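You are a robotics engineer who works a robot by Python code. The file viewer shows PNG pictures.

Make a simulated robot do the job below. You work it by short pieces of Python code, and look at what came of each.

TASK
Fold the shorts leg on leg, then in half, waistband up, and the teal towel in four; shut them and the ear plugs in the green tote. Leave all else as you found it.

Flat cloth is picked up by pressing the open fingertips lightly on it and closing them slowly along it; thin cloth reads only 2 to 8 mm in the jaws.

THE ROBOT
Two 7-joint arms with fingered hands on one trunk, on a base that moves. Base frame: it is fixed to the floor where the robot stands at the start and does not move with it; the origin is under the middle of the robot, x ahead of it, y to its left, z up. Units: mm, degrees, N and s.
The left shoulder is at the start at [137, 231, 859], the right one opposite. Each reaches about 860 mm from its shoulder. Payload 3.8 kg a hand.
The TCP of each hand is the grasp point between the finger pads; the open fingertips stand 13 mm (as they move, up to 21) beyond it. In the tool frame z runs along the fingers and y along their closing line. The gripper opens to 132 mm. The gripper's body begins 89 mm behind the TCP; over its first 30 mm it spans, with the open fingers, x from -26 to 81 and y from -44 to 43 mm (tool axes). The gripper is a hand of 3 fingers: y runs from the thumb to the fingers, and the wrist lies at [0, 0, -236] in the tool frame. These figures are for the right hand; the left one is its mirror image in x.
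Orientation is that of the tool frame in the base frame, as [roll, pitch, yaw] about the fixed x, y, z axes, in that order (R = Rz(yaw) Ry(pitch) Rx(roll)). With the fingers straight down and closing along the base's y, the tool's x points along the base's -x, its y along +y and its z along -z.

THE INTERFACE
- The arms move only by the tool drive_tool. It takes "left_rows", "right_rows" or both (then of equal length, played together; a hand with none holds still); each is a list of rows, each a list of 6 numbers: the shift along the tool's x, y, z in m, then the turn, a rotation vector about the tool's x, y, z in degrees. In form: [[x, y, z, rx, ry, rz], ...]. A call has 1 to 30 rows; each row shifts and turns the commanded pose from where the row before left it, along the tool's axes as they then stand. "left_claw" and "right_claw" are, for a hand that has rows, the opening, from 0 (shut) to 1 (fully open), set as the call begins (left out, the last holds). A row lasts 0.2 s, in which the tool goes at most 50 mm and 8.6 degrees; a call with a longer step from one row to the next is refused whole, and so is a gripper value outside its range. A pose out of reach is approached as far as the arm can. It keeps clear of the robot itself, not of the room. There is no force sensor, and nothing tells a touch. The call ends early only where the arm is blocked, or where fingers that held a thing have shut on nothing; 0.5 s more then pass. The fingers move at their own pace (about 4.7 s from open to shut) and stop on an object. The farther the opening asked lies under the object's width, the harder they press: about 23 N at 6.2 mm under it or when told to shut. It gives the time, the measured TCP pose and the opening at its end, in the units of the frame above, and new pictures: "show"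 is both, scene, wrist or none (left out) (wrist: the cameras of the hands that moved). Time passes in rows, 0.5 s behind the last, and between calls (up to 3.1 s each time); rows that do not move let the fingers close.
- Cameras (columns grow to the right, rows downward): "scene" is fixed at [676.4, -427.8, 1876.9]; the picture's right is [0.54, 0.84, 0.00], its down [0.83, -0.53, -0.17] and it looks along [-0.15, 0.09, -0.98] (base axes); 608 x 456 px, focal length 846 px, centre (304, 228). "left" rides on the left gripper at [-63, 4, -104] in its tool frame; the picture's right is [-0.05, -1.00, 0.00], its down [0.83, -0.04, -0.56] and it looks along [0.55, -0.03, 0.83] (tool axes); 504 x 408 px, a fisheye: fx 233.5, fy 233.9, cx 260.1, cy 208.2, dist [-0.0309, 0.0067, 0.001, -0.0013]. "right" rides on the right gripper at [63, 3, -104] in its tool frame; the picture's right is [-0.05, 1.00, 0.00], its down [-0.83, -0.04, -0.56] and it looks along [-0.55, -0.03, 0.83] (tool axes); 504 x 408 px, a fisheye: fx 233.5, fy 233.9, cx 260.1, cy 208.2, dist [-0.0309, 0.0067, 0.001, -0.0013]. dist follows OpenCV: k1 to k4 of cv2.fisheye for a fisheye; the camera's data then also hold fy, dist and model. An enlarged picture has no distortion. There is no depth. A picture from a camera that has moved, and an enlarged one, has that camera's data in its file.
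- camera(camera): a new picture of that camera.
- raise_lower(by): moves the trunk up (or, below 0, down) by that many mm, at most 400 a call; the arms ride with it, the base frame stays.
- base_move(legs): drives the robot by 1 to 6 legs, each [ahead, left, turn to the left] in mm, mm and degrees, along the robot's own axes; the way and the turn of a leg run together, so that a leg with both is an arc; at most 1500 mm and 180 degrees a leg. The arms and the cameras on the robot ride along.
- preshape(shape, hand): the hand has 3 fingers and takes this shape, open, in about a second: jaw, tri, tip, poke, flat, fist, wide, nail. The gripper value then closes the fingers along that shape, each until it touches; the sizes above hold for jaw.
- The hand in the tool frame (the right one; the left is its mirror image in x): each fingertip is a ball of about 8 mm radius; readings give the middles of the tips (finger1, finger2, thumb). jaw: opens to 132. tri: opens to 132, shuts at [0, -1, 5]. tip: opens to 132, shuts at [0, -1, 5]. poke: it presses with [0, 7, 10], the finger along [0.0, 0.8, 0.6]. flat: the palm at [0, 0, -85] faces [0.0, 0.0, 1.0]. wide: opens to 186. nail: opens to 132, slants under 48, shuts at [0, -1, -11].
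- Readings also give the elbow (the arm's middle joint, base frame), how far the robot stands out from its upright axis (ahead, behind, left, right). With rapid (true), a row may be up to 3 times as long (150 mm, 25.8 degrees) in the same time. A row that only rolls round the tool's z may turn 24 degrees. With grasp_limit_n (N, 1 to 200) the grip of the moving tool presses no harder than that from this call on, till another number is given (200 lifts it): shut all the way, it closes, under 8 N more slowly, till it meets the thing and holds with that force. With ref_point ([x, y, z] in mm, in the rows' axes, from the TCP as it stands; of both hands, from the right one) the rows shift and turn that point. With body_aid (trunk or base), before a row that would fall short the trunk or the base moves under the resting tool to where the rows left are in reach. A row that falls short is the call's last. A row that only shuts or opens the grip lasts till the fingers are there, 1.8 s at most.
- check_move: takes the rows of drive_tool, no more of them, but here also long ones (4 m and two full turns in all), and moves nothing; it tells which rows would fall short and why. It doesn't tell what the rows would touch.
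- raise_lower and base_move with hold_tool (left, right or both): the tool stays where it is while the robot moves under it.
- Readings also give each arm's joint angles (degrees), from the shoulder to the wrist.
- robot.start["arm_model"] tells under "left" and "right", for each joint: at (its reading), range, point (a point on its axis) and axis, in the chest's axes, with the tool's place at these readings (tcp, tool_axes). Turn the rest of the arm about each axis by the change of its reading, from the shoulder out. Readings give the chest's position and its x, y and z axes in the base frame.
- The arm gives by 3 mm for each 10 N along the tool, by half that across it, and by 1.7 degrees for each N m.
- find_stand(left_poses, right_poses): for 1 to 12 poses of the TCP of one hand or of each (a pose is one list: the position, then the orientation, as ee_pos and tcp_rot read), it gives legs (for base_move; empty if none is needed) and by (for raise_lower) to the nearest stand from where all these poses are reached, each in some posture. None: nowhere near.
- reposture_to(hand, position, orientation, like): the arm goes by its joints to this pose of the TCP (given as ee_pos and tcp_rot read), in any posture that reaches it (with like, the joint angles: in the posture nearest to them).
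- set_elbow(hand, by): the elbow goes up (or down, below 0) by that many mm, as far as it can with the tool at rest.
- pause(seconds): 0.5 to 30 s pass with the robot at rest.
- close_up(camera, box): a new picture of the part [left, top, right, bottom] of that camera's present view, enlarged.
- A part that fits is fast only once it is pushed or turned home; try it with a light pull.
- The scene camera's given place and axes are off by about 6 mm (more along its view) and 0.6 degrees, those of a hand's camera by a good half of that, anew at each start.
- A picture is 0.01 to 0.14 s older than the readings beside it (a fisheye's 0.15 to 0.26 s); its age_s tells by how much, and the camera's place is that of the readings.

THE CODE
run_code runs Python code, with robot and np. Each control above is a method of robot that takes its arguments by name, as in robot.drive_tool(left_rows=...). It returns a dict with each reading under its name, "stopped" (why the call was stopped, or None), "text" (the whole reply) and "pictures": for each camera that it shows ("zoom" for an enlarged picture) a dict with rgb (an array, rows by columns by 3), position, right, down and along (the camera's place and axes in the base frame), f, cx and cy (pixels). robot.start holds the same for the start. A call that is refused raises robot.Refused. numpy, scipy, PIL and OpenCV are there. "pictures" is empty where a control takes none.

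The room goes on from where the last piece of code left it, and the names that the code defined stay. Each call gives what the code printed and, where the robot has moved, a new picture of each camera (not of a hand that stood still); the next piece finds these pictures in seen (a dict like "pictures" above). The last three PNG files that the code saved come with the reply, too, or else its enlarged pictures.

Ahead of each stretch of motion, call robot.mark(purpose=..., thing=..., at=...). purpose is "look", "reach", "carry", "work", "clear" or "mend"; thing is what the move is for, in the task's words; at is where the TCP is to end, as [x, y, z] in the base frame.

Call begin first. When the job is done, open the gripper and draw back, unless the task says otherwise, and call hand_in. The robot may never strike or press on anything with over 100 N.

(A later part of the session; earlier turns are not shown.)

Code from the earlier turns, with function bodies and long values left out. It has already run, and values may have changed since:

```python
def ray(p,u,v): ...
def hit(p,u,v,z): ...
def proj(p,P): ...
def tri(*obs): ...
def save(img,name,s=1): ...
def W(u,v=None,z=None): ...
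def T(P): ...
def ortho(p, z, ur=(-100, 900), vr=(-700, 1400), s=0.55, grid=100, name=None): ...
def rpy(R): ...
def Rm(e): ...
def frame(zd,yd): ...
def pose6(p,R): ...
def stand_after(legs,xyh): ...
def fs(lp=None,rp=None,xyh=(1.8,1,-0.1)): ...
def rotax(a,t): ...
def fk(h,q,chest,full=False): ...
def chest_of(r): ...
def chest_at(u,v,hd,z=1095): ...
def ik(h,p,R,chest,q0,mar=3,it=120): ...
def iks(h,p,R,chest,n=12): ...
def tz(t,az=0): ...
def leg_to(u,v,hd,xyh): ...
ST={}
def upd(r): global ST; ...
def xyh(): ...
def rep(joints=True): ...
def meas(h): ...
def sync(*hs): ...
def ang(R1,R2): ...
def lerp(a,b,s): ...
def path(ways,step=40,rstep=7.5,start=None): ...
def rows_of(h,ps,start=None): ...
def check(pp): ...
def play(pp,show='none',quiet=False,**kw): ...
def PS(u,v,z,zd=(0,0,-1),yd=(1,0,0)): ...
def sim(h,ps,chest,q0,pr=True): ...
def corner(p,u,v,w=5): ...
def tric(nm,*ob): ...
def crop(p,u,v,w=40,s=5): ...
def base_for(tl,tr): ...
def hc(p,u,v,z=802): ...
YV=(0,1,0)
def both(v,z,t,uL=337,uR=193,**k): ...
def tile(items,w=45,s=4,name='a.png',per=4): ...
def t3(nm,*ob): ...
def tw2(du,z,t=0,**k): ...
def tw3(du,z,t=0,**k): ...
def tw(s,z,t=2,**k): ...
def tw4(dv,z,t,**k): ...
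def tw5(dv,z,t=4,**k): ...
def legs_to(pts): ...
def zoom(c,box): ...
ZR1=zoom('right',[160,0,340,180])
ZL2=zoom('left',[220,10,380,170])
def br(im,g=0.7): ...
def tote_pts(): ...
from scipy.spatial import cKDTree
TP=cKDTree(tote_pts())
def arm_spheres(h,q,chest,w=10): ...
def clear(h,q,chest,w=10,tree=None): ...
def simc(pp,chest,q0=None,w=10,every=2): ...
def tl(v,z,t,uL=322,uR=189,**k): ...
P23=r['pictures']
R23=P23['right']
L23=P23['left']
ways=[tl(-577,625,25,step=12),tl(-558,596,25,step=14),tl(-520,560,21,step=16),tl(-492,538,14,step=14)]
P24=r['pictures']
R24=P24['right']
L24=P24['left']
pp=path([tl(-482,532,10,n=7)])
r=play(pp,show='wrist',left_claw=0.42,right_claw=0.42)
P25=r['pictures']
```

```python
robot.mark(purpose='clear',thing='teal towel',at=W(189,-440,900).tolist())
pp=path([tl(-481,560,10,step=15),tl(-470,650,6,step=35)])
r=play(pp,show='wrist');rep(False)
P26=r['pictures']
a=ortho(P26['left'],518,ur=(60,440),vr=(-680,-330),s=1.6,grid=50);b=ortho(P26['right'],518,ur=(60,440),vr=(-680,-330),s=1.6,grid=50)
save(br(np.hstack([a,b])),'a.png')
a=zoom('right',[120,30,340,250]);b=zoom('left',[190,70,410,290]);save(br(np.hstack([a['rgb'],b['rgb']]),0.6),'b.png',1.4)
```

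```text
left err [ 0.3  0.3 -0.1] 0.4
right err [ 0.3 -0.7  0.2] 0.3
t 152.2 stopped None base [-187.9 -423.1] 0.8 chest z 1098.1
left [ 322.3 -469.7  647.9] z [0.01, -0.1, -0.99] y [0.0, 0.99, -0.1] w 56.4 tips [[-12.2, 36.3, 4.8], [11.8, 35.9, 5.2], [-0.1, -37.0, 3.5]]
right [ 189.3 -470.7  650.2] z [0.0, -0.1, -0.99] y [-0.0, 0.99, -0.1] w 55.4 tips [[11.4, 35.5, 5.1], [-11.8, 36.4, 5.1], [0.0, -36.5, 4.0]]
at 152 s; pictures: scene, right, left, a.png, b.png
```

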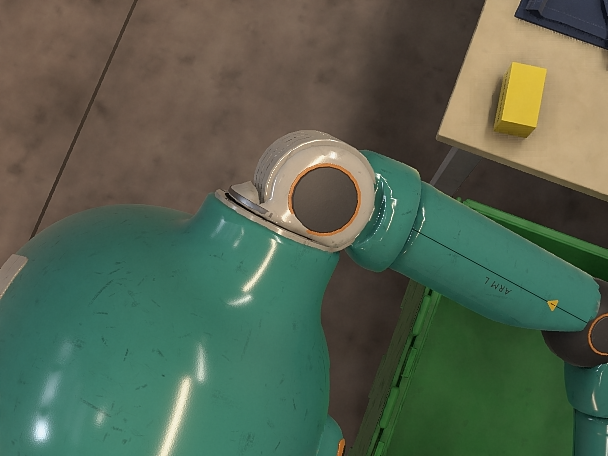

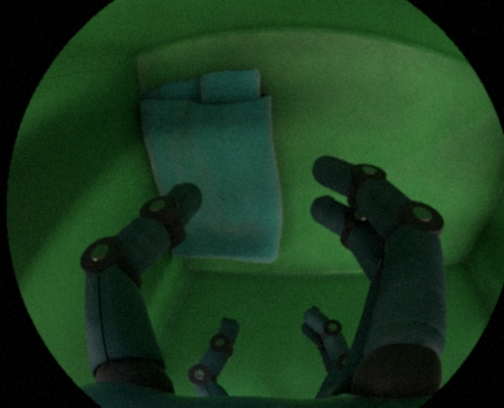

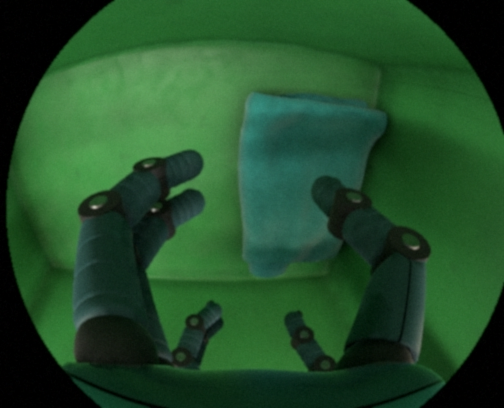

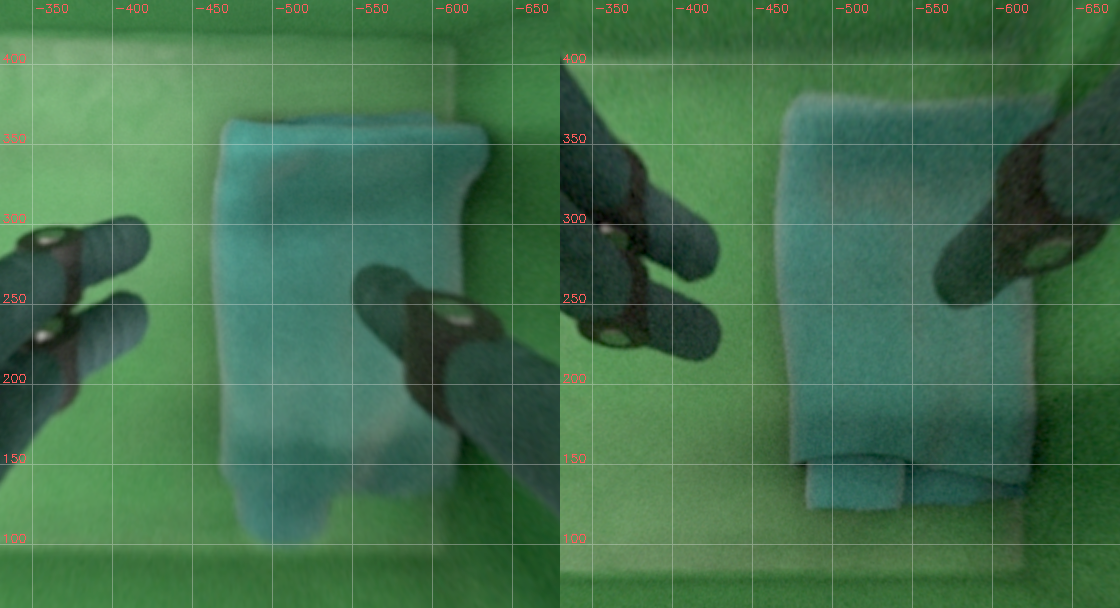

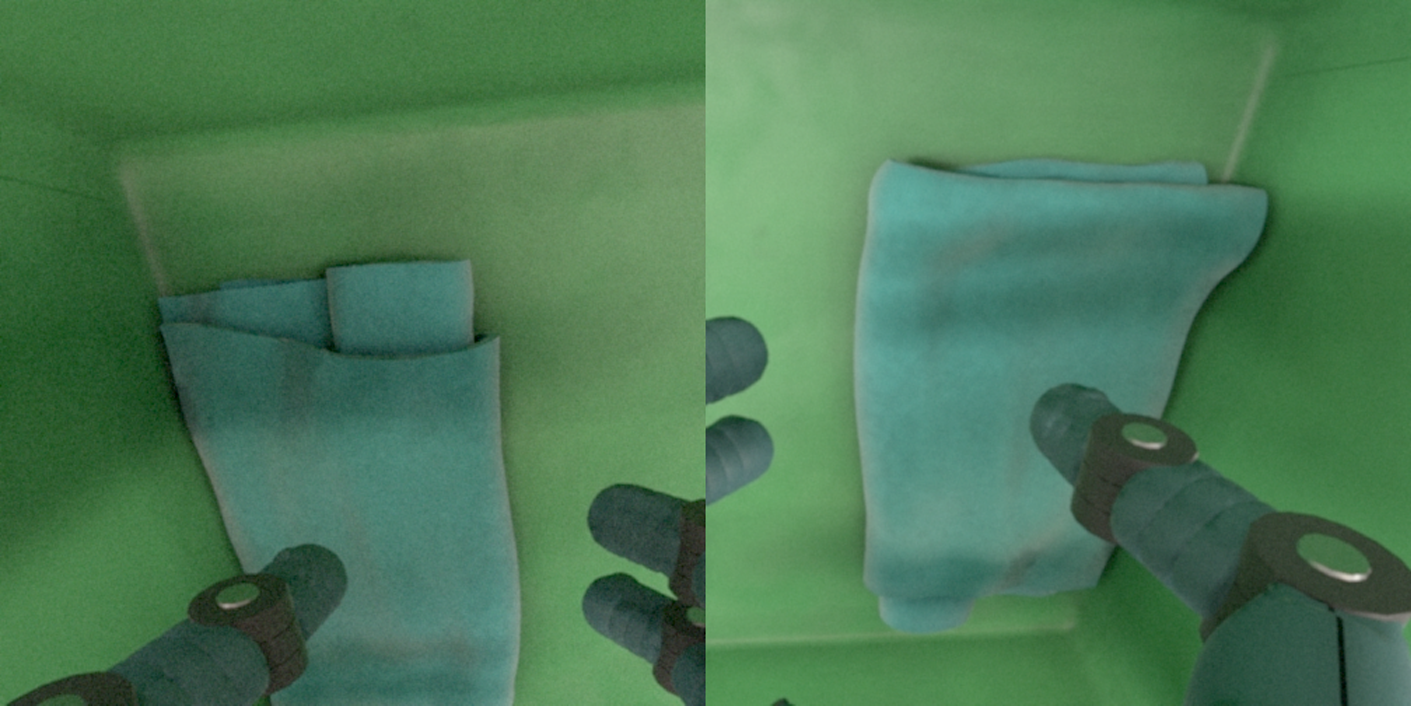

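```python
a=zoom('right',[170,45,280,125]);b=zoom('left',[235,220,345,300]);save(br(np.hstack([a['rgb'],b['rgb']]),0.55),'b.png',1.4)
t3('hump',(P26['right'],201,76),(P25['right'],135,98))
t3('inner crease',(P26['right'],260,70),(P25['right'],246,75))
t3('outer crease',(P26['right'],270,97),(P25['right'],281,122))
t3('free corner',(P26['right'],141,101),(P25['right'],79,130))
t3('floor NR',(P26['right'],136,60),(P25['right'],77,62))
t3('floor FR',(P26['left'],381,68),(P25['left'],440,75))
t3('top far free',(P26['left'],386,115),(P25['left'],450,146))
```

```text
hump [ 126.2 -529.2  554.6] [1.8 1.8]
inner crease [ 125.  -476.   579.8] [0.7 0.7]
outer crease [ 153.4 -475.1  508.5] [0.4 0.4]
free corner [ 139.2 -614.2  526.3] [0.3 0.3]
floor NR [  86.4 -625.5  508.2] [1. 1.]
floor FR [ 414.2 -621.   508.2] [0.5 0.5]
top far free [ 361.6 -621.4  532. ] [1.2 1.2]
at 152 s; pictures: b.png
```

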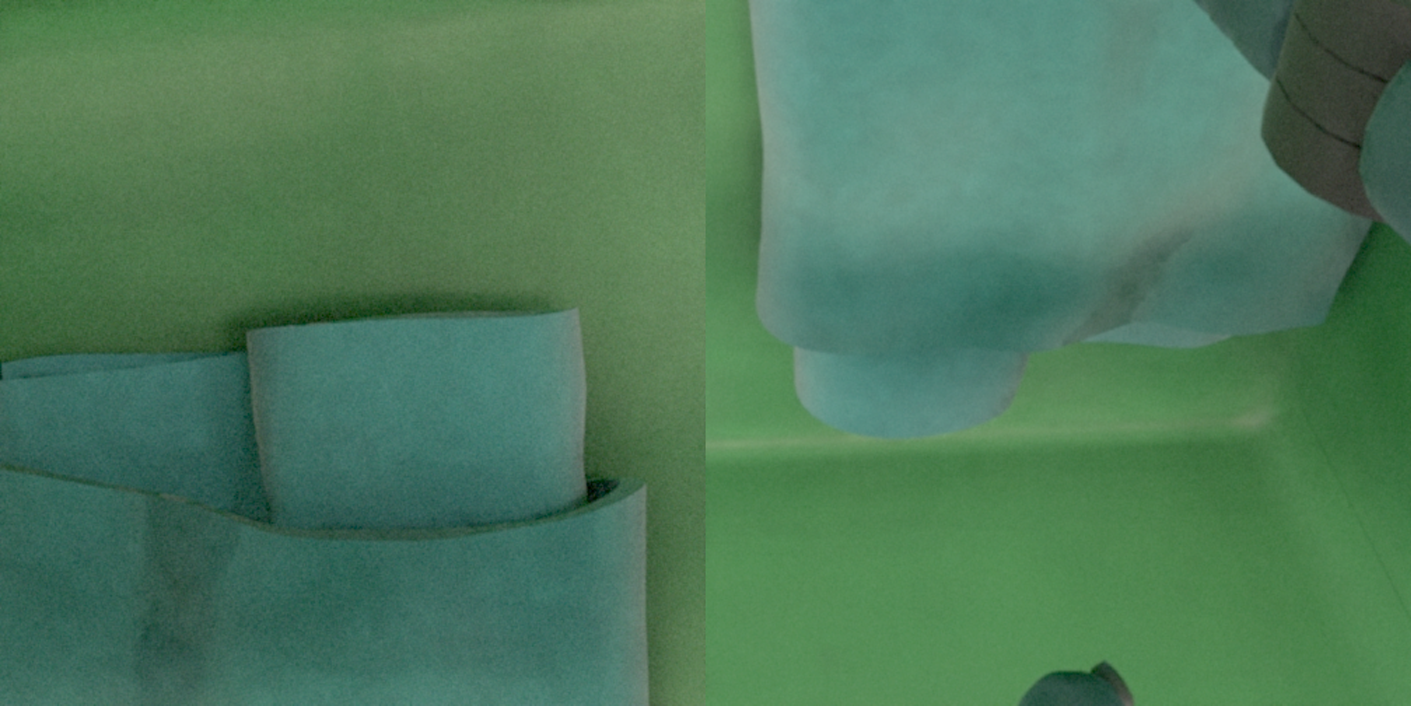

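```python
pp=path([tl(-455,800,4,step=48),tl(-450,895,3,step=48)])
robot.mark(purpose='clear',thing='teal towel',at=pp['right'][-1][0].tolist())
r=play(pp,show='wrist',left_claw=0.42,right_claw=0.42);P27=r['pictures']
lgs=legs_to([(-255,-200,0),(-238,430,0)]);print(lgs)
robot.mark(purpose='reach',thing='shorts',at=W(140,400,895).tolist())
r=upd(robot.base_move(legs=lgs));rep();sync()
```

```text
left err [0.9 0.4 0.7] 0.2
right err [-0.2 -0.1  1. ] 0.2
[[-65.59533377618406, 223.66503140570697, -0.8000000000000114], [16.999999999999943, 630.0000000000001, 0.0]]
t 162.6 stopped None base [-244.6  419.8] 0.4 chest z 1098.1
left [271.3 391.  893.3] z [0.0, -0.05, -1.0] y [0.01, 1.0, -0.05] w 56.4 tips [[-12.2, 36.3, 4.8], [11.8, 35.9, 5.2], [-0.1, -37.0, 3.5]]
    q [116.7, 34.4, -79.0, 83.5, -82.8, 84.3, -17.1] elbow [ 159.2  680.6 1139.9]
right [137.5 392.  895.2] z [0.0, -0.06, -1.0] y [0.01, 1.0, -0.06] w 55.2 tips [[11.4, 35.5, 5.1], [-11.8, 36.4, 5.1], [0.0, -36.5, 4.0]]
    q [110.1, 44.2, -70.8, 118.6, 94.2, -94.5, 9.4] elbow [ 154.9  106.6 1121.9]
at 163 s; pictures: scene, right, left
```

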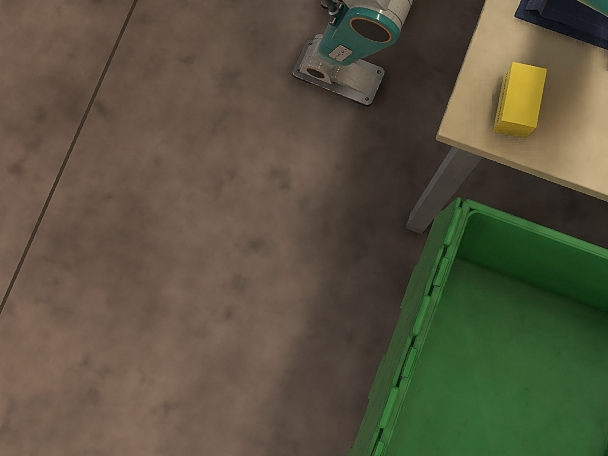

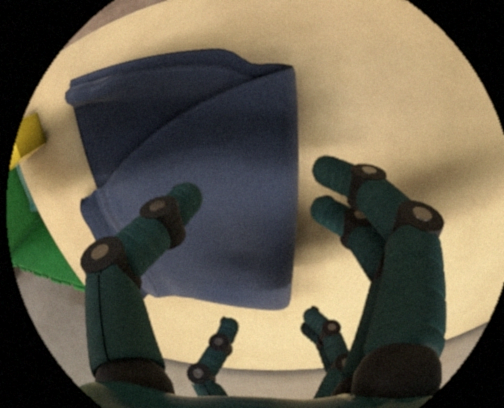

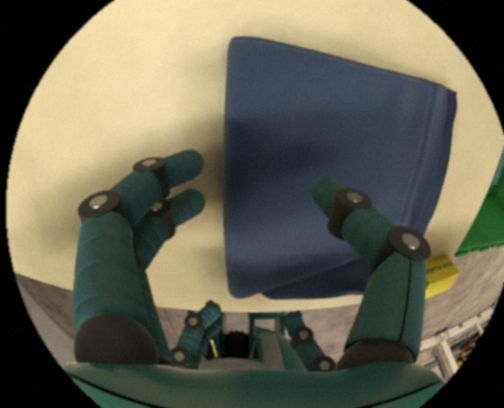

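```python
rep()
R28=robot.camera(camera='right')['pictures']['right'];L28=robot.camera(camera='left')['pictures']['left']
a=ortho(L28,814,ur=(-10,410),vr=(130,530),s=1.45,grid=50);b=ortho(R28,814,ur=(-10,410),vr=(130,530),s=1.45,grid=50)
save(br(np.hstack([a,b])),'a.png')
t3('crease near',(R28,293,67),(L28,231,293));t3('crease far',(R28,288,305),(L28,232,39))
print('hem corner',T(hit(R28,71,80,802)),'hip',T(hit(R28,225,49,802)))
```

```text
t 162.6 stopped None base [-244.6  419.8] 0.4 chest z 1098.1
left [271.3 391.  893.3] z [0.0, -0.05, -1.0] y [0.01, 1.0, -0.05] w 56.4 tips [[-12.2, 36.3, 4.8], [11.8, 35.9, 5.2], [-0.1, -37.0, 3.5]]
    q [116.7, 34.4, -79.0, 83.5, -82.8, 84.3, -17.1] elbow [ 159.2  680.6 1139.9]
right [137.5 392.  895.2] z [0.0, -0.06, -1.0] y [0.01, 1.0, -0.06] w 55.2 tips [[11.4, 35.5, 5.1], [-11.8, 36.4, 5.1], [0.0, -36.5, 4.0]]
    q [110.1, 44.2, -70.8, 118.6, 94.2, -94.5, 9.4] elbow [ 154.9  106.6 1121.9]
crease near [ 70.6 416.3 809.4] [1.2 1.2]
crease far [361.2 411.3 817.2] [1.3 1.3]
hem corner [ 34.2 186.1 802. ] hip [ 51.1 362.2 802. ]
at 163 s; pictures: a.png
```

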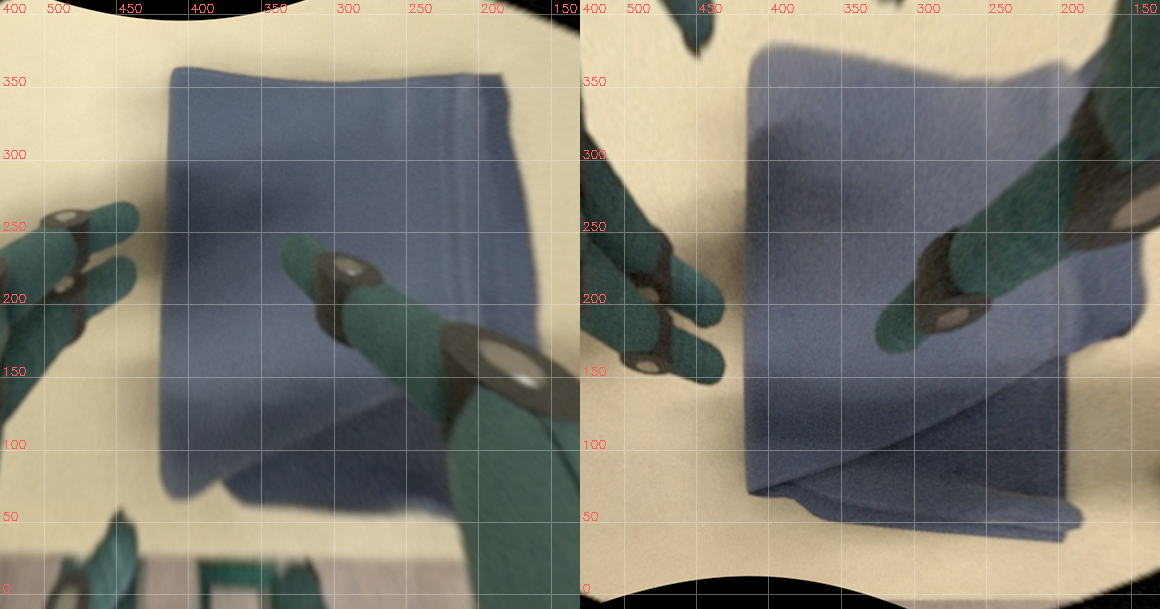

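```python
sync()
def sh(v,z,t,**k): return dict(left=PS(273,v-1,z-2,tz(t,-90),YV),right=PS(137,v,z,tz(t,-90),YV),**k)
pp=path([sh(395,845,4,step=26),sh(395,813.5,4,step=7)])
robot.mark(purpose='reach',thing='shorts',at=pp['right'][-1][0].tolist())
r=play(pp,show='wrist');rep(False)
```

```text
left err [-0.2 -1.1  2.2] 0.3
right err [-0.3  0.4  2.9] 0.3
t 164.4 stopped None base [-244.6  420. ] 0.4 chest z 1098.3
left [272.8 392.9 813.7] z [-0.0, -0.07, -1.0] y [-0.0, 1.0, -0.07] w 55.9 tips [[-12.2, 36.3, 4.8], [11.8, 35.9, 5.2], [0.2, -36.5, 4.0]]
right [136.7 395.4 816.4] z [0.0, -0.07, -1.0] y [-0.0, 1.0, -0.07] w 55.6 tips [[11.4, 35.5, 5.1], [-11.8, 36.4, 5.1], [0.0, -36.5, 4.0]]
at 164 s; pictures: scene, right, left
```

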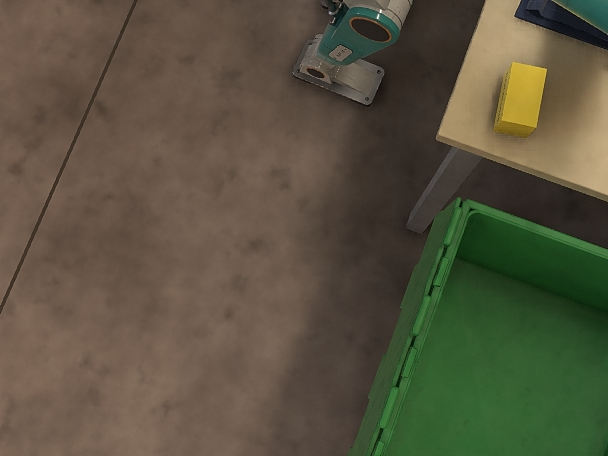

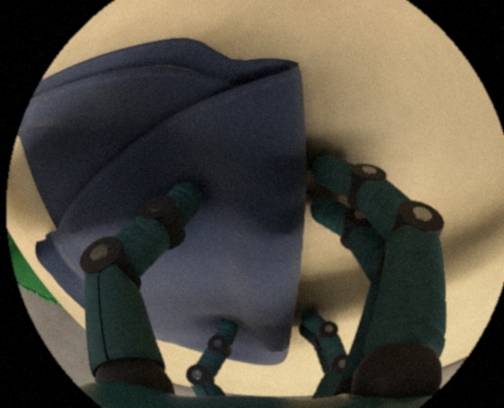

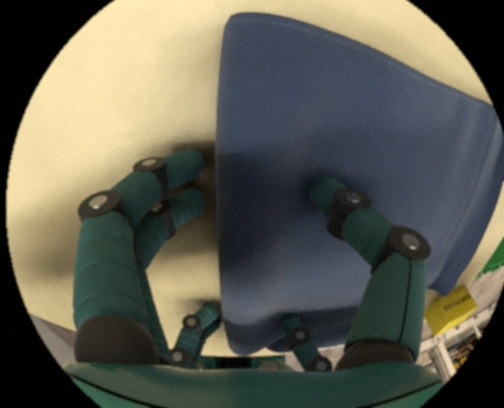

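```python
pp=path([sh(393,813.5,4,n=1),sh(372,813,3,n=7),dict(n=4)])
robot.mark(purpose='reach',thing='shorts',at=pp['right'][-1][0].tolist())
r=play(pp,left_claw=0,right_claw=0);rep(False)
a=zoom('right',[150,50,370,270]);b=zoom('left',[150,30,370,250]);save(br(np.hstack([a['rgb'],b['rgb']])),'b.png')
```

```text
left err [-0.5 -0.5  4.8] 0.6
right err [-0.1  0.8  4. ] 0.5
t 167.2 stopped None base [-244.6  419.9] 0.4 chest z 1098.2
left [272.5 370.5 815.8] z [0.0, -0.06, -1.0] y [-0.0, 1.0, -0.06] w 15.3 tips [[-12.5, 7.7, 6.3], [12.0, 11.1, 5.8], [-0.3, -23.8, 3.8]]
right [136.9 372.8 817. ] z [0.0, -0.06, -1.0] y [-0.01, 1.0, -0.06] w 19.3 tips [[12.4, 6.3, 3.3], [-12.0, 5.5, 1.4], [0.0, -19.2, 1.6]]
at 167 s; pictures: scene, right, left, b.png
```

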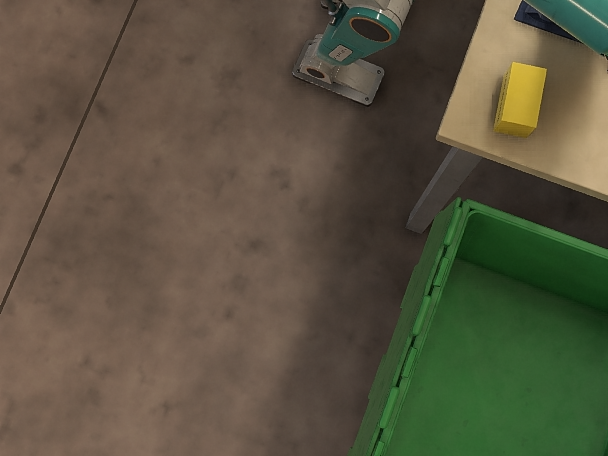

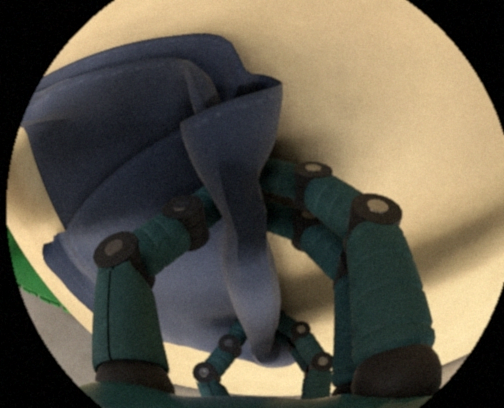

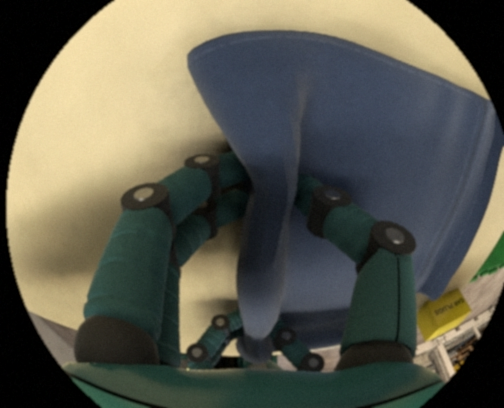

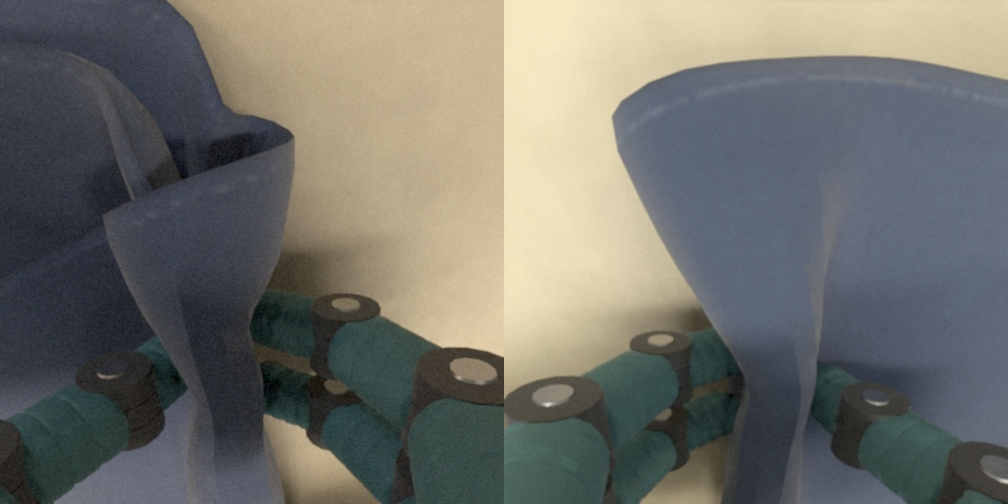

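```python
def sh2(du,v,z,t,tu=0,**k):
    zd=(np.sin(np.radians(tu)),-np.sin(np.radians(t)),-np.cos(np.radians(t))*np.cos(np.radians(tu)))
    return dict(left=PS(273+du,v-1,z-2,zd,YV),right=PS(137+du,v,z,zd,YV),**k)
ways=[sh2(0,370,838,3,step=12),sh2(0,345,905,3,step=22),sh2(0,295,975,3,step=26),sh2(5,275,1020,3,step=26),sh2(30,300,1100,3,step=28)]
pp=path(ways);print(len(pp['left']));check(pp)
sim('right',pp['right'],chest_of(ST),ST['right_joint angles']);sim('left',pp['left'],chest_of(ST),ST['left_joint angles']);
```

```text
17
every row is in reach
left fingertips at the last pose, as now bent (base frame): [[573.0, 321.0, 1091.0], [552.0, 309.0, 1091.0], [582.0, 288.0, 1095.0]]
right fingertips at the last pose, as now bent (base frame): [[446.0, 223.0, 1097.0], [465.0, 237.0, 1098.0], [472.0, 209.0, 1099.0]]
right 0 [137.  371.3 821.3] [101.6  45.8 -76.1 120.5  83.9 -89.6   7.4] 0.0 elb [ 146.1   85.6 1078.4]
right 3 [137.  363.8 854.8] [104.4  48.3 -73.2 122.1  88.6 -91.6   7.1] 0.0 elb [ 144.2   77.3 1098.6]
right 6 [137. 345. 905.] [108.2  53.2 -68.7 124.   96.  -94.7   5.5] 0.0 elb [ 135.9   58.6 1129. ]
right 9 [137.  307.5 957.5] [111.3  61.4 -63.5 125.7 104.1 -98.3   1.1] 0.0 elb [ 114.    23.8 1159. ]
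right 12 [ 142.  275. 1020.] [ 115.8   67.8  -58.7  122.5  112.3 -103.9   -4.8] 0.0 elb [  91.     0.5 1188.7]
right 15 [ 160.8  293.8 1080. ] [ 123.    62.8  -57.8  111.4  115.9 -110.2   -6.8] 0.0 elb [ 101.8   30.7 1215.6]
right 16 [ 167.  300. 1100.] [ 125.7   61.1  -58.1  107.3  116.7 -112.    -7.9] 0.0 elb [ 103.8   41.5 1226.1]
left 0 [273.  370.3 819.3] [111.1  28.4 -82.2  78.4 -88.2  78.8 -16.8] 0.1 elb [ 160.4  656.6 1097.7]
left 3 [273.  362.8 852.8] [114.   28.2 -80.5  77.8 -85.9  81.6 -16.6] 0.0 elb [ 160.3  650.9 1115.4]
left 6 [273. 344. 903.] [118.9  26.2 -78.   74.2 -82.5  86.  -17. ] 0.0 elb [ 157.9  632.4 1141.5]
left 9 [273.  306.5 955.5] [124.9  20.  -75.6  63.9 -79.4  90.7 -19.1] 0.0 elb [ 148.   589.6 1167.9]
left 12 [ 278.  274. 1018.] [132.6  12.  -73.4  46.6 -76.7  96.9 -25.5] 0.1 elb [ 125.   537.3 1198.2]
left 15 [ 296.8  292.8 1078. ] [138.5   9.8 -72.3  31.8 -75.6 103.5 -35.3] 0.0 elb [ 107.1  518.9 1225.8]
left 16 [ 303.  299. 1098.] [141.3   6.5 -72.6  21.4 -75.8 106.3 -41.5] 0.1 elb [  93.4  499.7 1233.3]
at 167 s; pictures: scene
```

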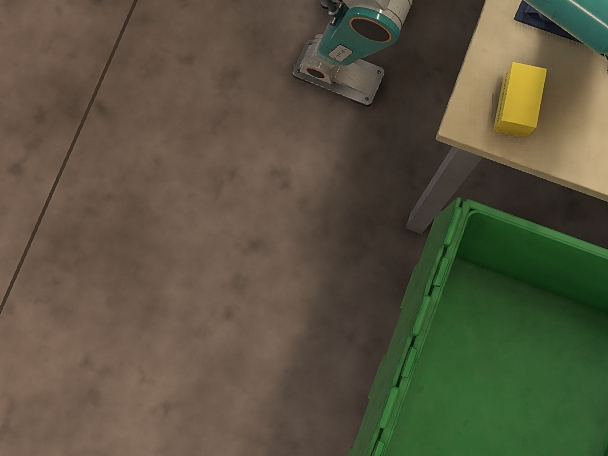

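```python
ways=[sh2(0,370,838,3,step=12),sh2(0,345,905,3,step=22),sh2(0,298,975,3,step=26),sh2(0,285,1020,3,step=26),sh2(5,310,1100,3,step=28)]
pp=path(ways)
robot.mark(purpose='carry',thing='shorts',at=pp['right'][-1][0].tolist())
r=play(pp,show='wrist');rep()
P29=r['pictures'];save(br(np.hstack([P29['right']['rgb'],P29['left']['rgb']])),'b.png',1.5)
```

```text
left err [-0.1  0.5 -0.7] 0.3
right err [0.  0.3 0.2] 0.2
t 171.0 stopped None base [-244.7  420. ] 0.4 chest z 1098.6
left [ 277.9  309.5 1097.3] z [0.0, -0.06, -1.0] y [-0.0, 1.0, -0.06] w 13.0 tips [[-11.7, 4.4, 3.9], [12.3, 6.3, 3.8], [0.4, -19.7, 2.9]]
    q [138.5, 17.3, -71.3, 45.7, -73.1, 103.9, -27.8] elbow [ 118.6  556.9 1239.8]
right [ 142.   310.3 1100.2] z [-0.0, -0.05, -1.0] y [-0.0, 1.0, -0.05] w 15.1 tips [[11.7, 5.4, 2.8], [-11.7, 5.9, 3.2], [0.6, -19.6, 2.5]]
    q [133.9, 63.4, -67.1, 111.6, 122.2, -105.3, -6.0] elbow [  88.3   39.7 1257.9]
at 171 s; pictures: scene, right, left, b.png
```

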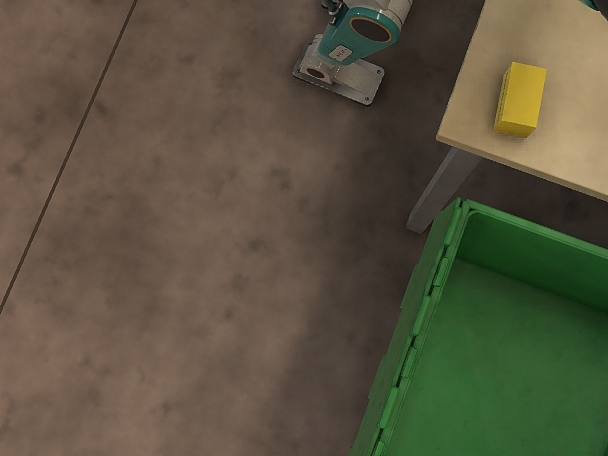

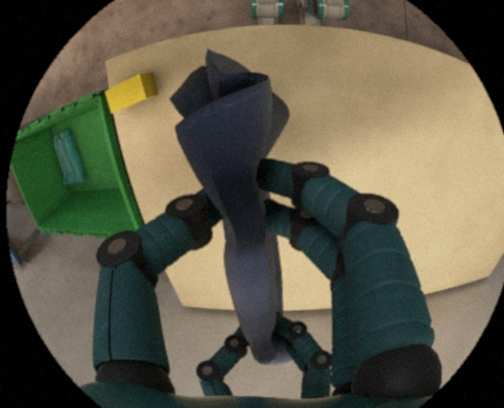

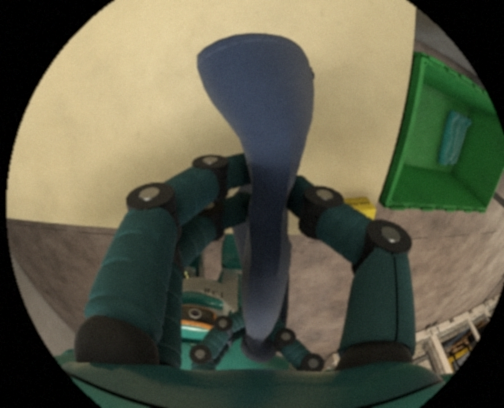

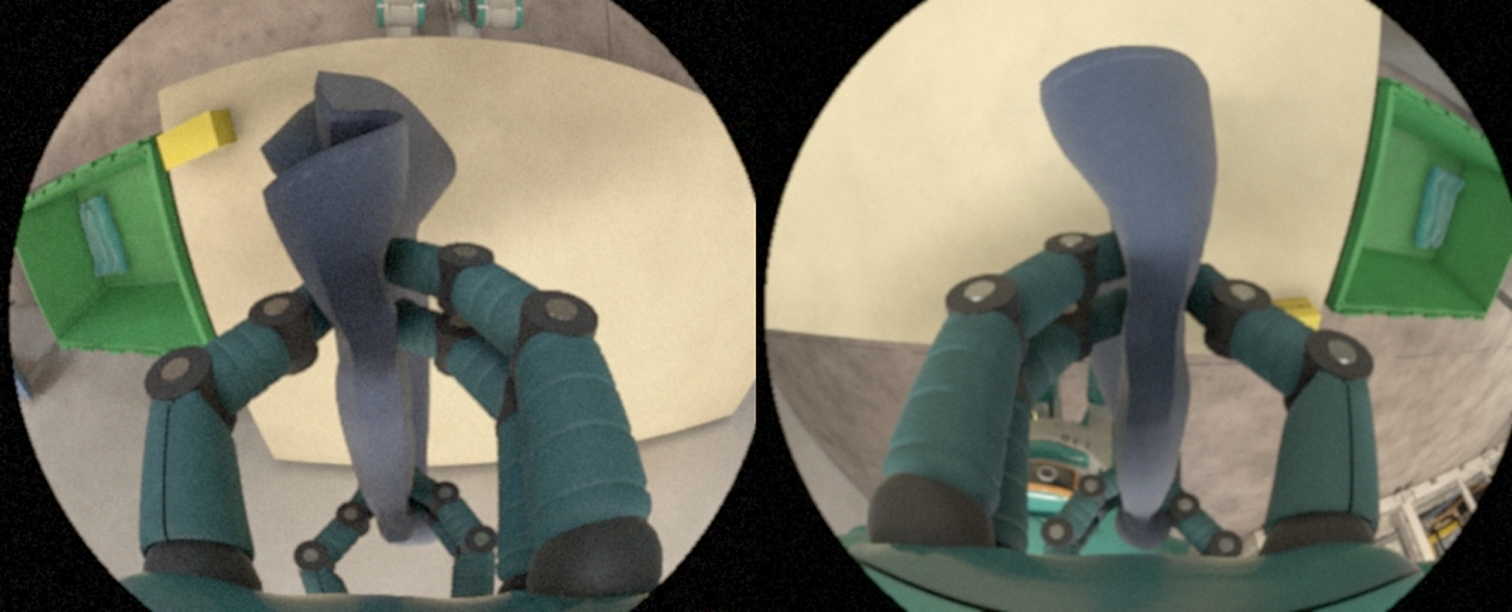

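```python
ob=[tote_pts()]
ob.append(np.array([(u,v,800) for u in np.arange(0,740,10) for v in np.arange(-5,300,10)]))
boxp=np.array([(u,v,848) for u in np.arange(55,120,8) for v in np.arange(45,145,8)])
TPB=cKDTree(np.vstack(ob+[boxp]));TP0=TP;TP=TPB
def sl(v,z,t,**k): return dict(left=PS(326,v,z-2,tz(t,-90),YV),right=PS(190,v,z,tz(t,-90),YV),**k)
waysS=[sl(-395,900,10),sl(-400,745,18),sl(-372,700,20),sl(-300,635,20),sl(-220,570,14),sl(-178,540,6)]
for bv in (-250,-290):
    print('base',bv)
    st=dict(left=PS(335,bv-110,1098,tz(3,-90),YV),right=PS(199,bv-110,1100,tz(3,-90),YV))
    simc(path(waysS,start=st),chest_at(-188,bv,0,1098),w=50,every=4)
```

```text
base -250
l 0 [ 333.5 -365.8 1064.7] [135  19 -72  52 -74 100 -25] 0 elb [ 183. -102. 1223.] (262, 'upper')
l 4 [ 327.5 -389.2  931.3] [122  20 -76  65 -80  84 -18] 0 elb [ 206.  -80. 1150.] (179, 'tip')
l 8 [ 326.  -398.8  781.8] [107  19 -81  68 -89  66 -19] 0 elb [ 208.  -63. 1058.] (91, 'tip')
l 12 [ 326.  -348.   676.3] [ 95  24 -84  70 -94  54 -25] 0 elb [197. -16. 995.] (27, 'cam')
l 16 [ 326.  -246.7  589.7] [ 86  30 -88  68 -96  49 -34] 0 elb [178.  35. 960.] (23, 'cam')
l 19 [ 326. -178.  538.] [ 84  29 -92  62 -99  51 -35] 0 elb [171.  35. 946.] (20, 'cam')
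r 0 [ 197.5 -365.8 1066.7] [ 131   63  -69  115  119 -103   -6] 0 elb [ 143. -637. 1244.] (311, 'tip')
r 4 [ 191.5 -389.2  933.3] [119  63 -78 126 103 -94  -1] 0 elb [ 159. -649. 1187.] (191, 'tip')
r 8 [ 190.  -398.7  783.8] [106  53 -91 123  82 -89   5] 0 elb [ 187. -618. 1103.] (107, 'tip')
r 12 [ 190.  -348.   678.3] [ 98  34 -98 106  73 -87   8] 0 elb [ 201. -538. 1026.] (43, 'cam')
r 16 [ 190.  -246.7  591.7] [ 91  15 -98  80  69 -80   3] 0 elb [ 179. -445.  960.] (37, 'cam')
r 19 [ 190. -178.  540.] [ 86   6 -97  66  66 -68  -2] 0 elb [ 151. -410.  924.] (31, 'fing')
base -290
l 0 [ 333.5 -399.2 1064.7] [134  21 -72  54 -74 100 -25] 0 elb [ 185. -134. 1223.] (273, 'upper')
l 4 [ 327.5 -395.8  931.3] [120  26 -75  73 -80  84 -17] 0 elb [ 211.  -84. 1150.] (179, 'tip')
l 8 [ 326.  -398.8  781.8] [105  26 -80  76 -90  66 -19] 0 elb [ 212.  -62. 1058.] (91, 'tip')
l 12 [ 326.  -348.   676.3] [ 93  30 -83  76 -95  54 -26] 0 elb [195. -17. 996.] (27, 'cam')
l 16 [ 326.  -246.7  589.7] [ 84  36 -87  73 -96  49 -36] 0 elb [172.  29. 962.] (23, 'cam')
l 19 [ 326. -178.  538.] [  82   35  -91   66 -100   50  -38] 0 elb [165.  28. 948.] (20, 'cam')
r 0 [ 197.5 -399.2 1066.7] [ 131   62  -69  114  119 -103   -5] 0 elb [ 146. -671. 1245.] (311, 'tip')
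r 4 [ 191.5 -395.8  933.3] [121  57 -79 123 104 -93   2] 0 elb [ 175. -657. 1189.] (191, 'tip')
r 8 [ 190.  -398.7  783.8] [109  45 -92 119  84 -88   8] 0 elb [ 202. -617. 1105.] (107, 'tip')
r 12 [ 190.  -348.   678.3] [101  27 -99 100  77 -86   9] 0 elb [ 206. -537. 1029.] (43, 'cam')
r 16 [ 190.  -246.7  591.7] [  94    8 -100   72   73  -79    2] 0 elb [ 171. -443.  963.] (37, 'cam')
r 19 [ 190. -178.  540.] [ 88  -2 -98  54  71 -67  -6] 0 elb [ 136. -405.  927.] (31, 'fing')
at 171 s; pictures: none, as the robot has not moved
```

```python
lgs=legs_to([(-243,-120,0),(-192,-258,0)]);print(lgs)
robot.mark(purpose='carry',thing='shorts',at=W(195,-370,1100).tolist())
r=upd(robot.base_move(legs=lgs));rep();sync()
P30={c:robot.camera(camera=c)['pictures'][c] for c in ('left','right')}
a=ortho(P30['right'],765,ur=(-50,550),vr=(-750,50),s=.8);b=ortho(P30['left'],765,ur=(-50,550),vr=(-750,50),s=.8);save(br(np.hstack([a,b])),'a.png')
```

```text
[[-0.22948657417511442, -540.039497128784, -0.4000000000000057], [51.0, -138.00000000000003, 0.0]]
t 179.2 stopped stopped in leg 1: the robot was blocked (the scanner: something stands in the base's way); the commanded pose is now the measured one base [-240.1  144.1] 0.4 chest z 1098.5
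left [ 279.5   28.8 1096.6] z [0.0, -0.05, -1.0] y [-0.0, 1.0, -0.05] w 13.0 tips [[-11.7, 4.4, 3.9], [12.3, 6.3, 3.8], [0.4, -19.7, 2.9]]
    q [138.4, 17.3, -71.3, 45.8, -73.1, 103.9, -27.7] elbow [ 121.1  277.6 1240.1]
right [ 144.3   29.5 1099.2] z [-0.0, -0.05, -1.0] y [0.0, 1.0, -0.05] w 15.1 tips [[11.7, 5.4, 2.8], [-11.7, 5.9, 3.2], [0.6, -19.6, 2.5]]
    q [133.7, 63.4, -67.1, 111.7, 122.0, -105.2, -6.0] elbow [  89.6 -241.3 1257. ]
at 179 s; pictures: scene, right, left, a.png
```

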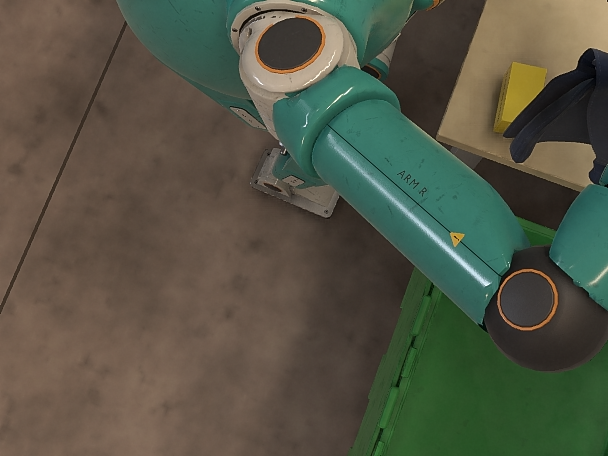

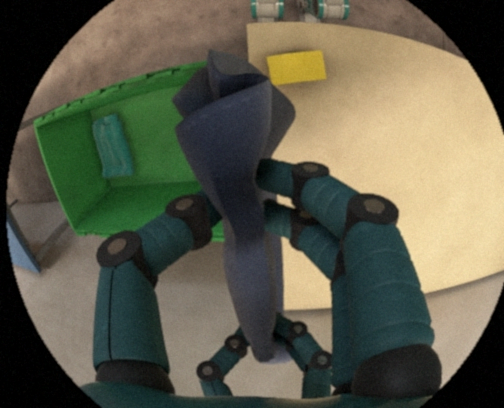

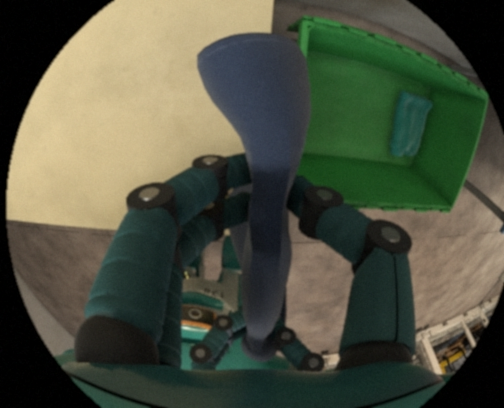

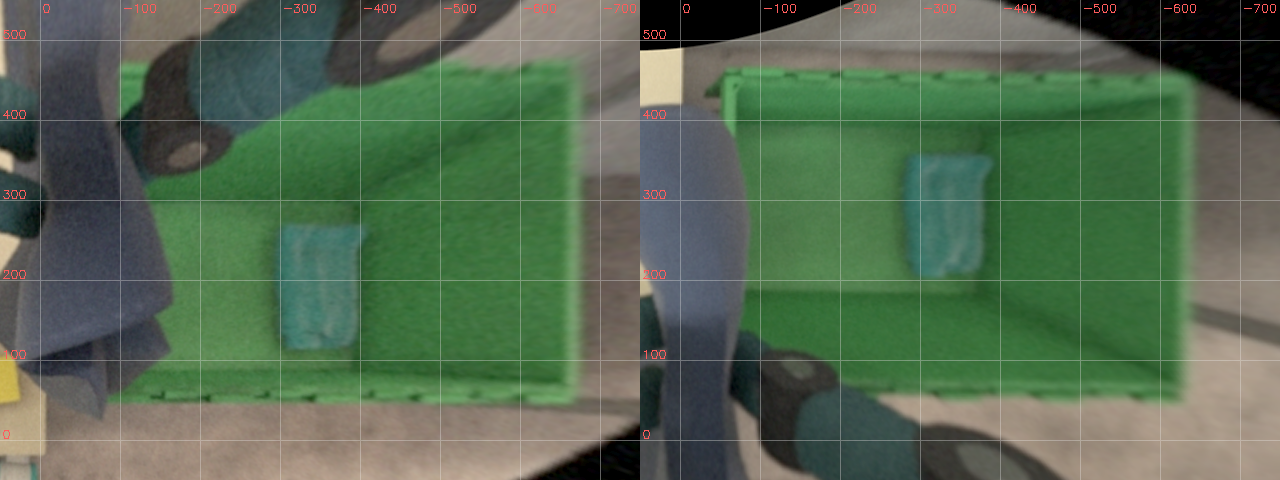

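```python
c=zoom('scene',[470,30,608,190]);save(br(c['rgb'],0.55),'c.png',1.3)
lgs=legs_to([(-278,70,0),(-268,-110,0),(-198,-268,0)]);print(lgs)
robot.mark(purpose='carry',thing='shorts',at=W(190,-380,1100).tolist())
r=upd(robot.base_move(legs=lgs));rep();sync()
```

```text
[[-38.189091534037374, -73.99608987174966, -0.4000000000000057], [10.000000000000062, -180.0, 0.0], [69.99999999999996, -158.00000000000003, 0.0]]
t 184.0 stopped None base [-200.  -267.8] -0.7 chest z 1098.8
left [ 317.2 -385.1 1097.5] z [-0.0, -0.06, -1.0] y [0.01, 1.0, -0.06] w 13.0 tips [[-11.7, 4.4, 3.9], [12.3, 6.3, 3.8], [0.4, -19.7, 2.9]]
    q [138.5, 17.3, -71.3, 45.8, -73.1, 104.0, -27.7] elbow [ 161.9 -135.4 1240. ]
right [ 182.  -382.7 1099.5] z [-0.0, -0.05, -1.0] y [0.01, 1.0, -0.05] w 15.1 tips [[11.7, 5.4, 2.8], [-11.7, 5.9, 3.2], [0.6, -19.6, 2.5]]
    q [133.7, 63.5, -67.1, 111.7, 122.0, -105.2, -6.1] elbow [ 124.5 -653.9 1256.9]
at 184 s; pictures: scene, right, left, c.png
```

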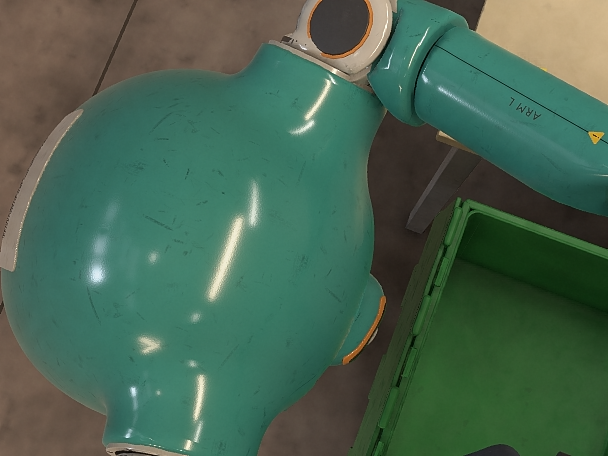

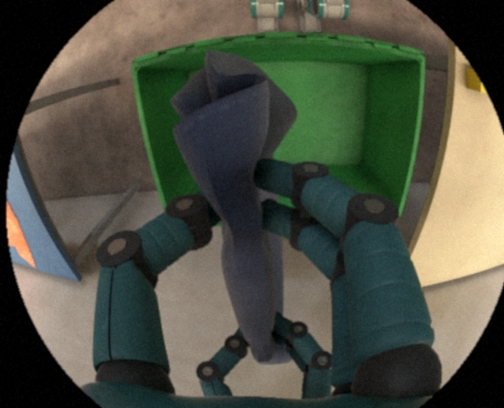

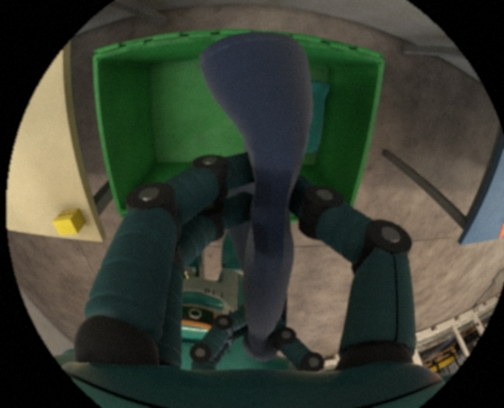

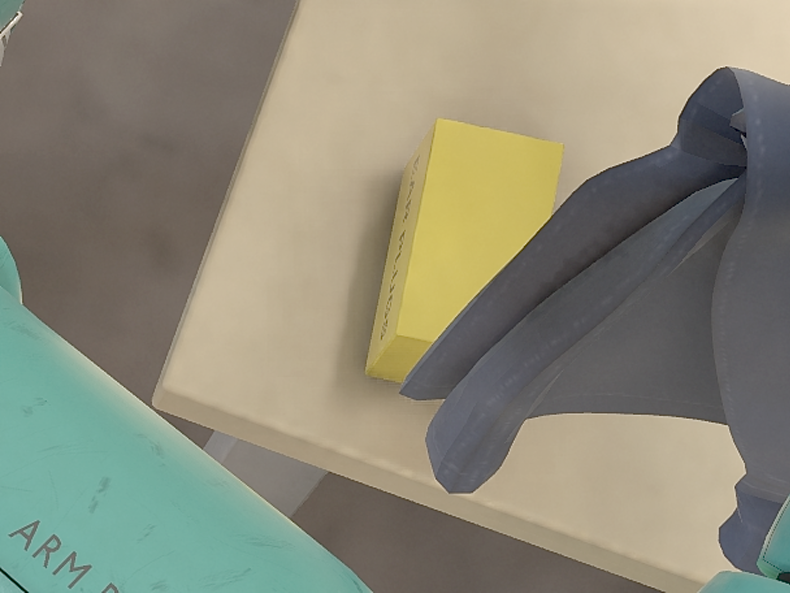

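```python
t3('hem corner',(c,402/1.3,392/1.3),(P30['right'],209,50));t3('hem corner2',(c,455/1.3,492/1.3),(P30['right'],171,98))
waysS=[sl(-385,960,6,step=35),sl(-392,850,12,step=30),sl(-392,760,16,step=25)]
pp=path(waysS);check(path(waysS+[sl(-372,700,20),sl(-300,635,20),sl(-220,570,14),sl(-178,540,6)]))
robot.mark(purpose='carry',thing='shorts',at=W(190,-178,540).tolist())
r=play(pp,show='wrist');rep()
P31=r['pictures'];save(br(np.hstack([P31['right']['rgb'],P31['left']['rgb']]),0.6),'b.png',1.5)
```

```text
hem corner [ 56.1 -25.6 967.3] [4.4 4.4]
hem corner2 [ 88.1 -59.2 989.4] [7.1 7.1]
every row is in reach
left fingertips at the last pose, as now bent (base frame): [[884.0, -46.0, 534.0], [863.0, -59.0, 534.0], [888.0, -72.0, 537.0]]
right fingertips at the last pose, as now bent (base frame): [[756.0, -143.0, 535.0], [775.0, -128.0, 536.0], [781.0, -155.0, 539.0]]
left err [-0.2 -1.  -0.5] 0.3
right err [ 0.5 -0.9 -0.8] 0.2
t 189.8 stopped None base [-199.8 -268.2] -0.7 chest z 1098.8
left [ 325.8 -393.   757.5] z [-0.0, -0.27, -0.96] y [0.0, 0.96, -0.27] w 12.2 tips [[-11.7, 4.4, 3.9], [12.8, 4.8, 4.0], [0.4, -19.7, 2.9]]
    q [103.4, 20.9, -80.8, 67.8, -90.6, 64.7, -22.3] elbow [ 198.3  -65.  1043.1]
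right [ 190.5 -392.9  759.2] z [0.0, -0.27, -0.96] y [-0.0, 0.96, -0.27] w 14.8 tips [[11.7, 5.4, 2.8], [-11.8, 5.5, 2.8], [0.6, -19.8, 2.8]]
    q [104.4, 46.6, -92.8, 117.0, 79.8, -87.3, 4.5] elbow [ 183.8 -609.9 1086.9]
at 190 s; pictures: scene, right, left, b.png
```

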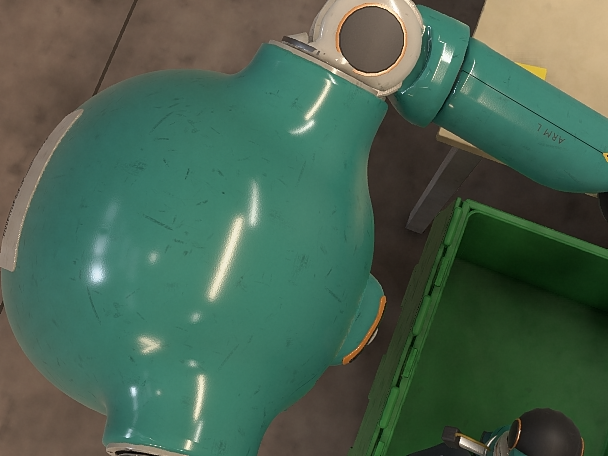

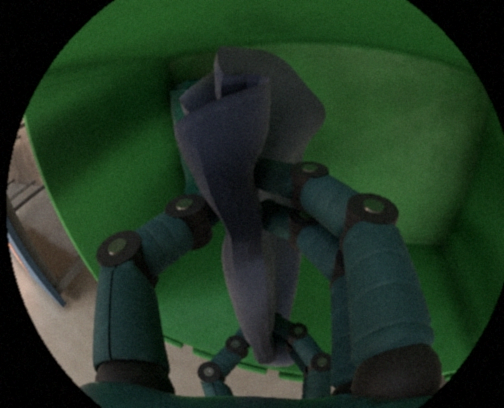

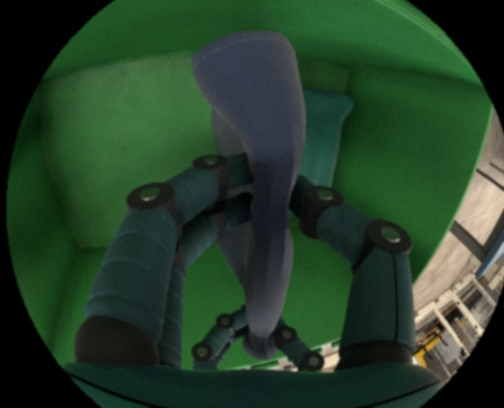

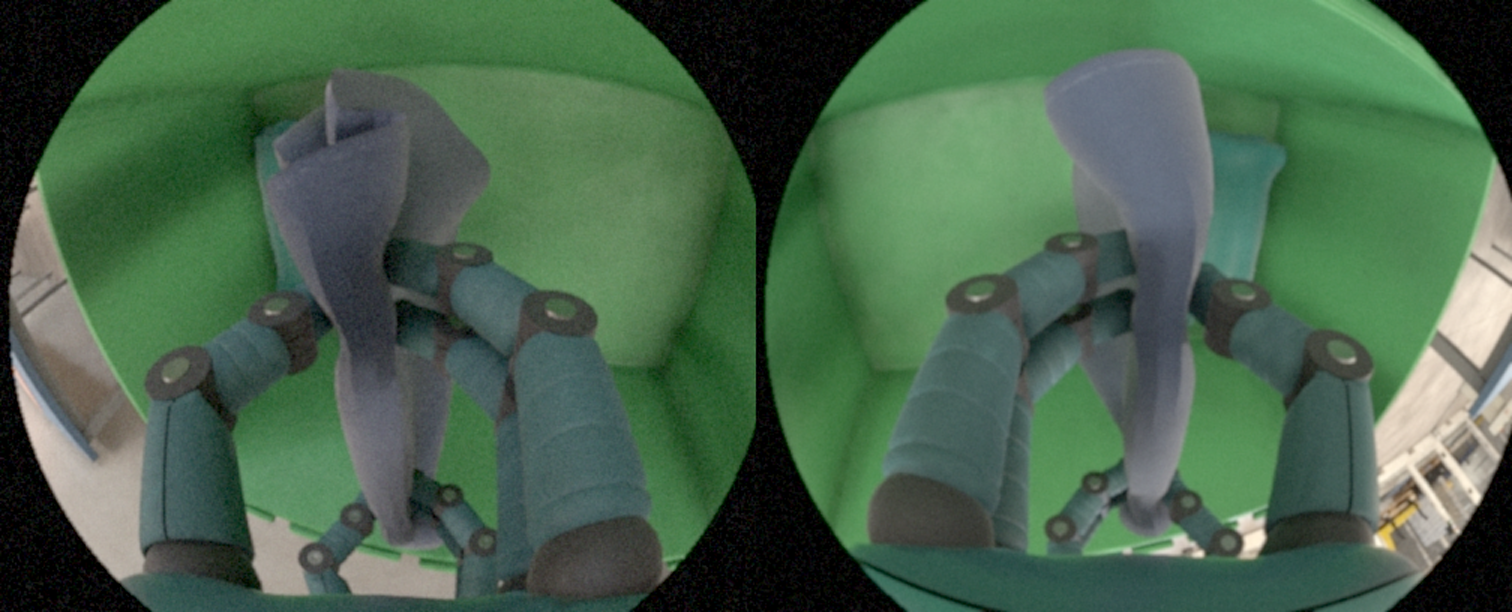

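```python
pp=path([sl(-412,728,20,step=14),sl(-392,695,22,step=14),sl(-340,662,22,step=16),sl(-285,630,20,step=16)])
r=play(pp,show='wrist');rep(False)
P32=r['pictures'];save(br(np.hstack([P32['right']['rgb'],P32['left']['rgb']]),0.6),'b.png',1.5)
```

```text
left err [ 0.4 -1.   0.5] 0.1
right err [ 1.  -1.3  0.4] 0.2
t 194.0 stopped None base [-199.8 -268.2] -0.7 chest z 1098.6
left [ 326.4 -286.   628.5] z [0.0, -0.34, -0.94] y [-0.0, 0.94, -0.34] w 11.7 tips [[-11.7, 4.4, 3.9], [12.8, 4.8, 4.0], [0.4, -19.7, 2.9]]
right [ 191.  -286.3  630.4] z [-0.0, -0.34, -0.94] y [0.0, 0.94, -0.34] w 14.8 tips [[11.8, 5.5, 2.7], [-11.8, 5.5, 2.8], [0.6, -19.8, 2.8]]
at 194 s; pictures: scene, right, left, b.png
```

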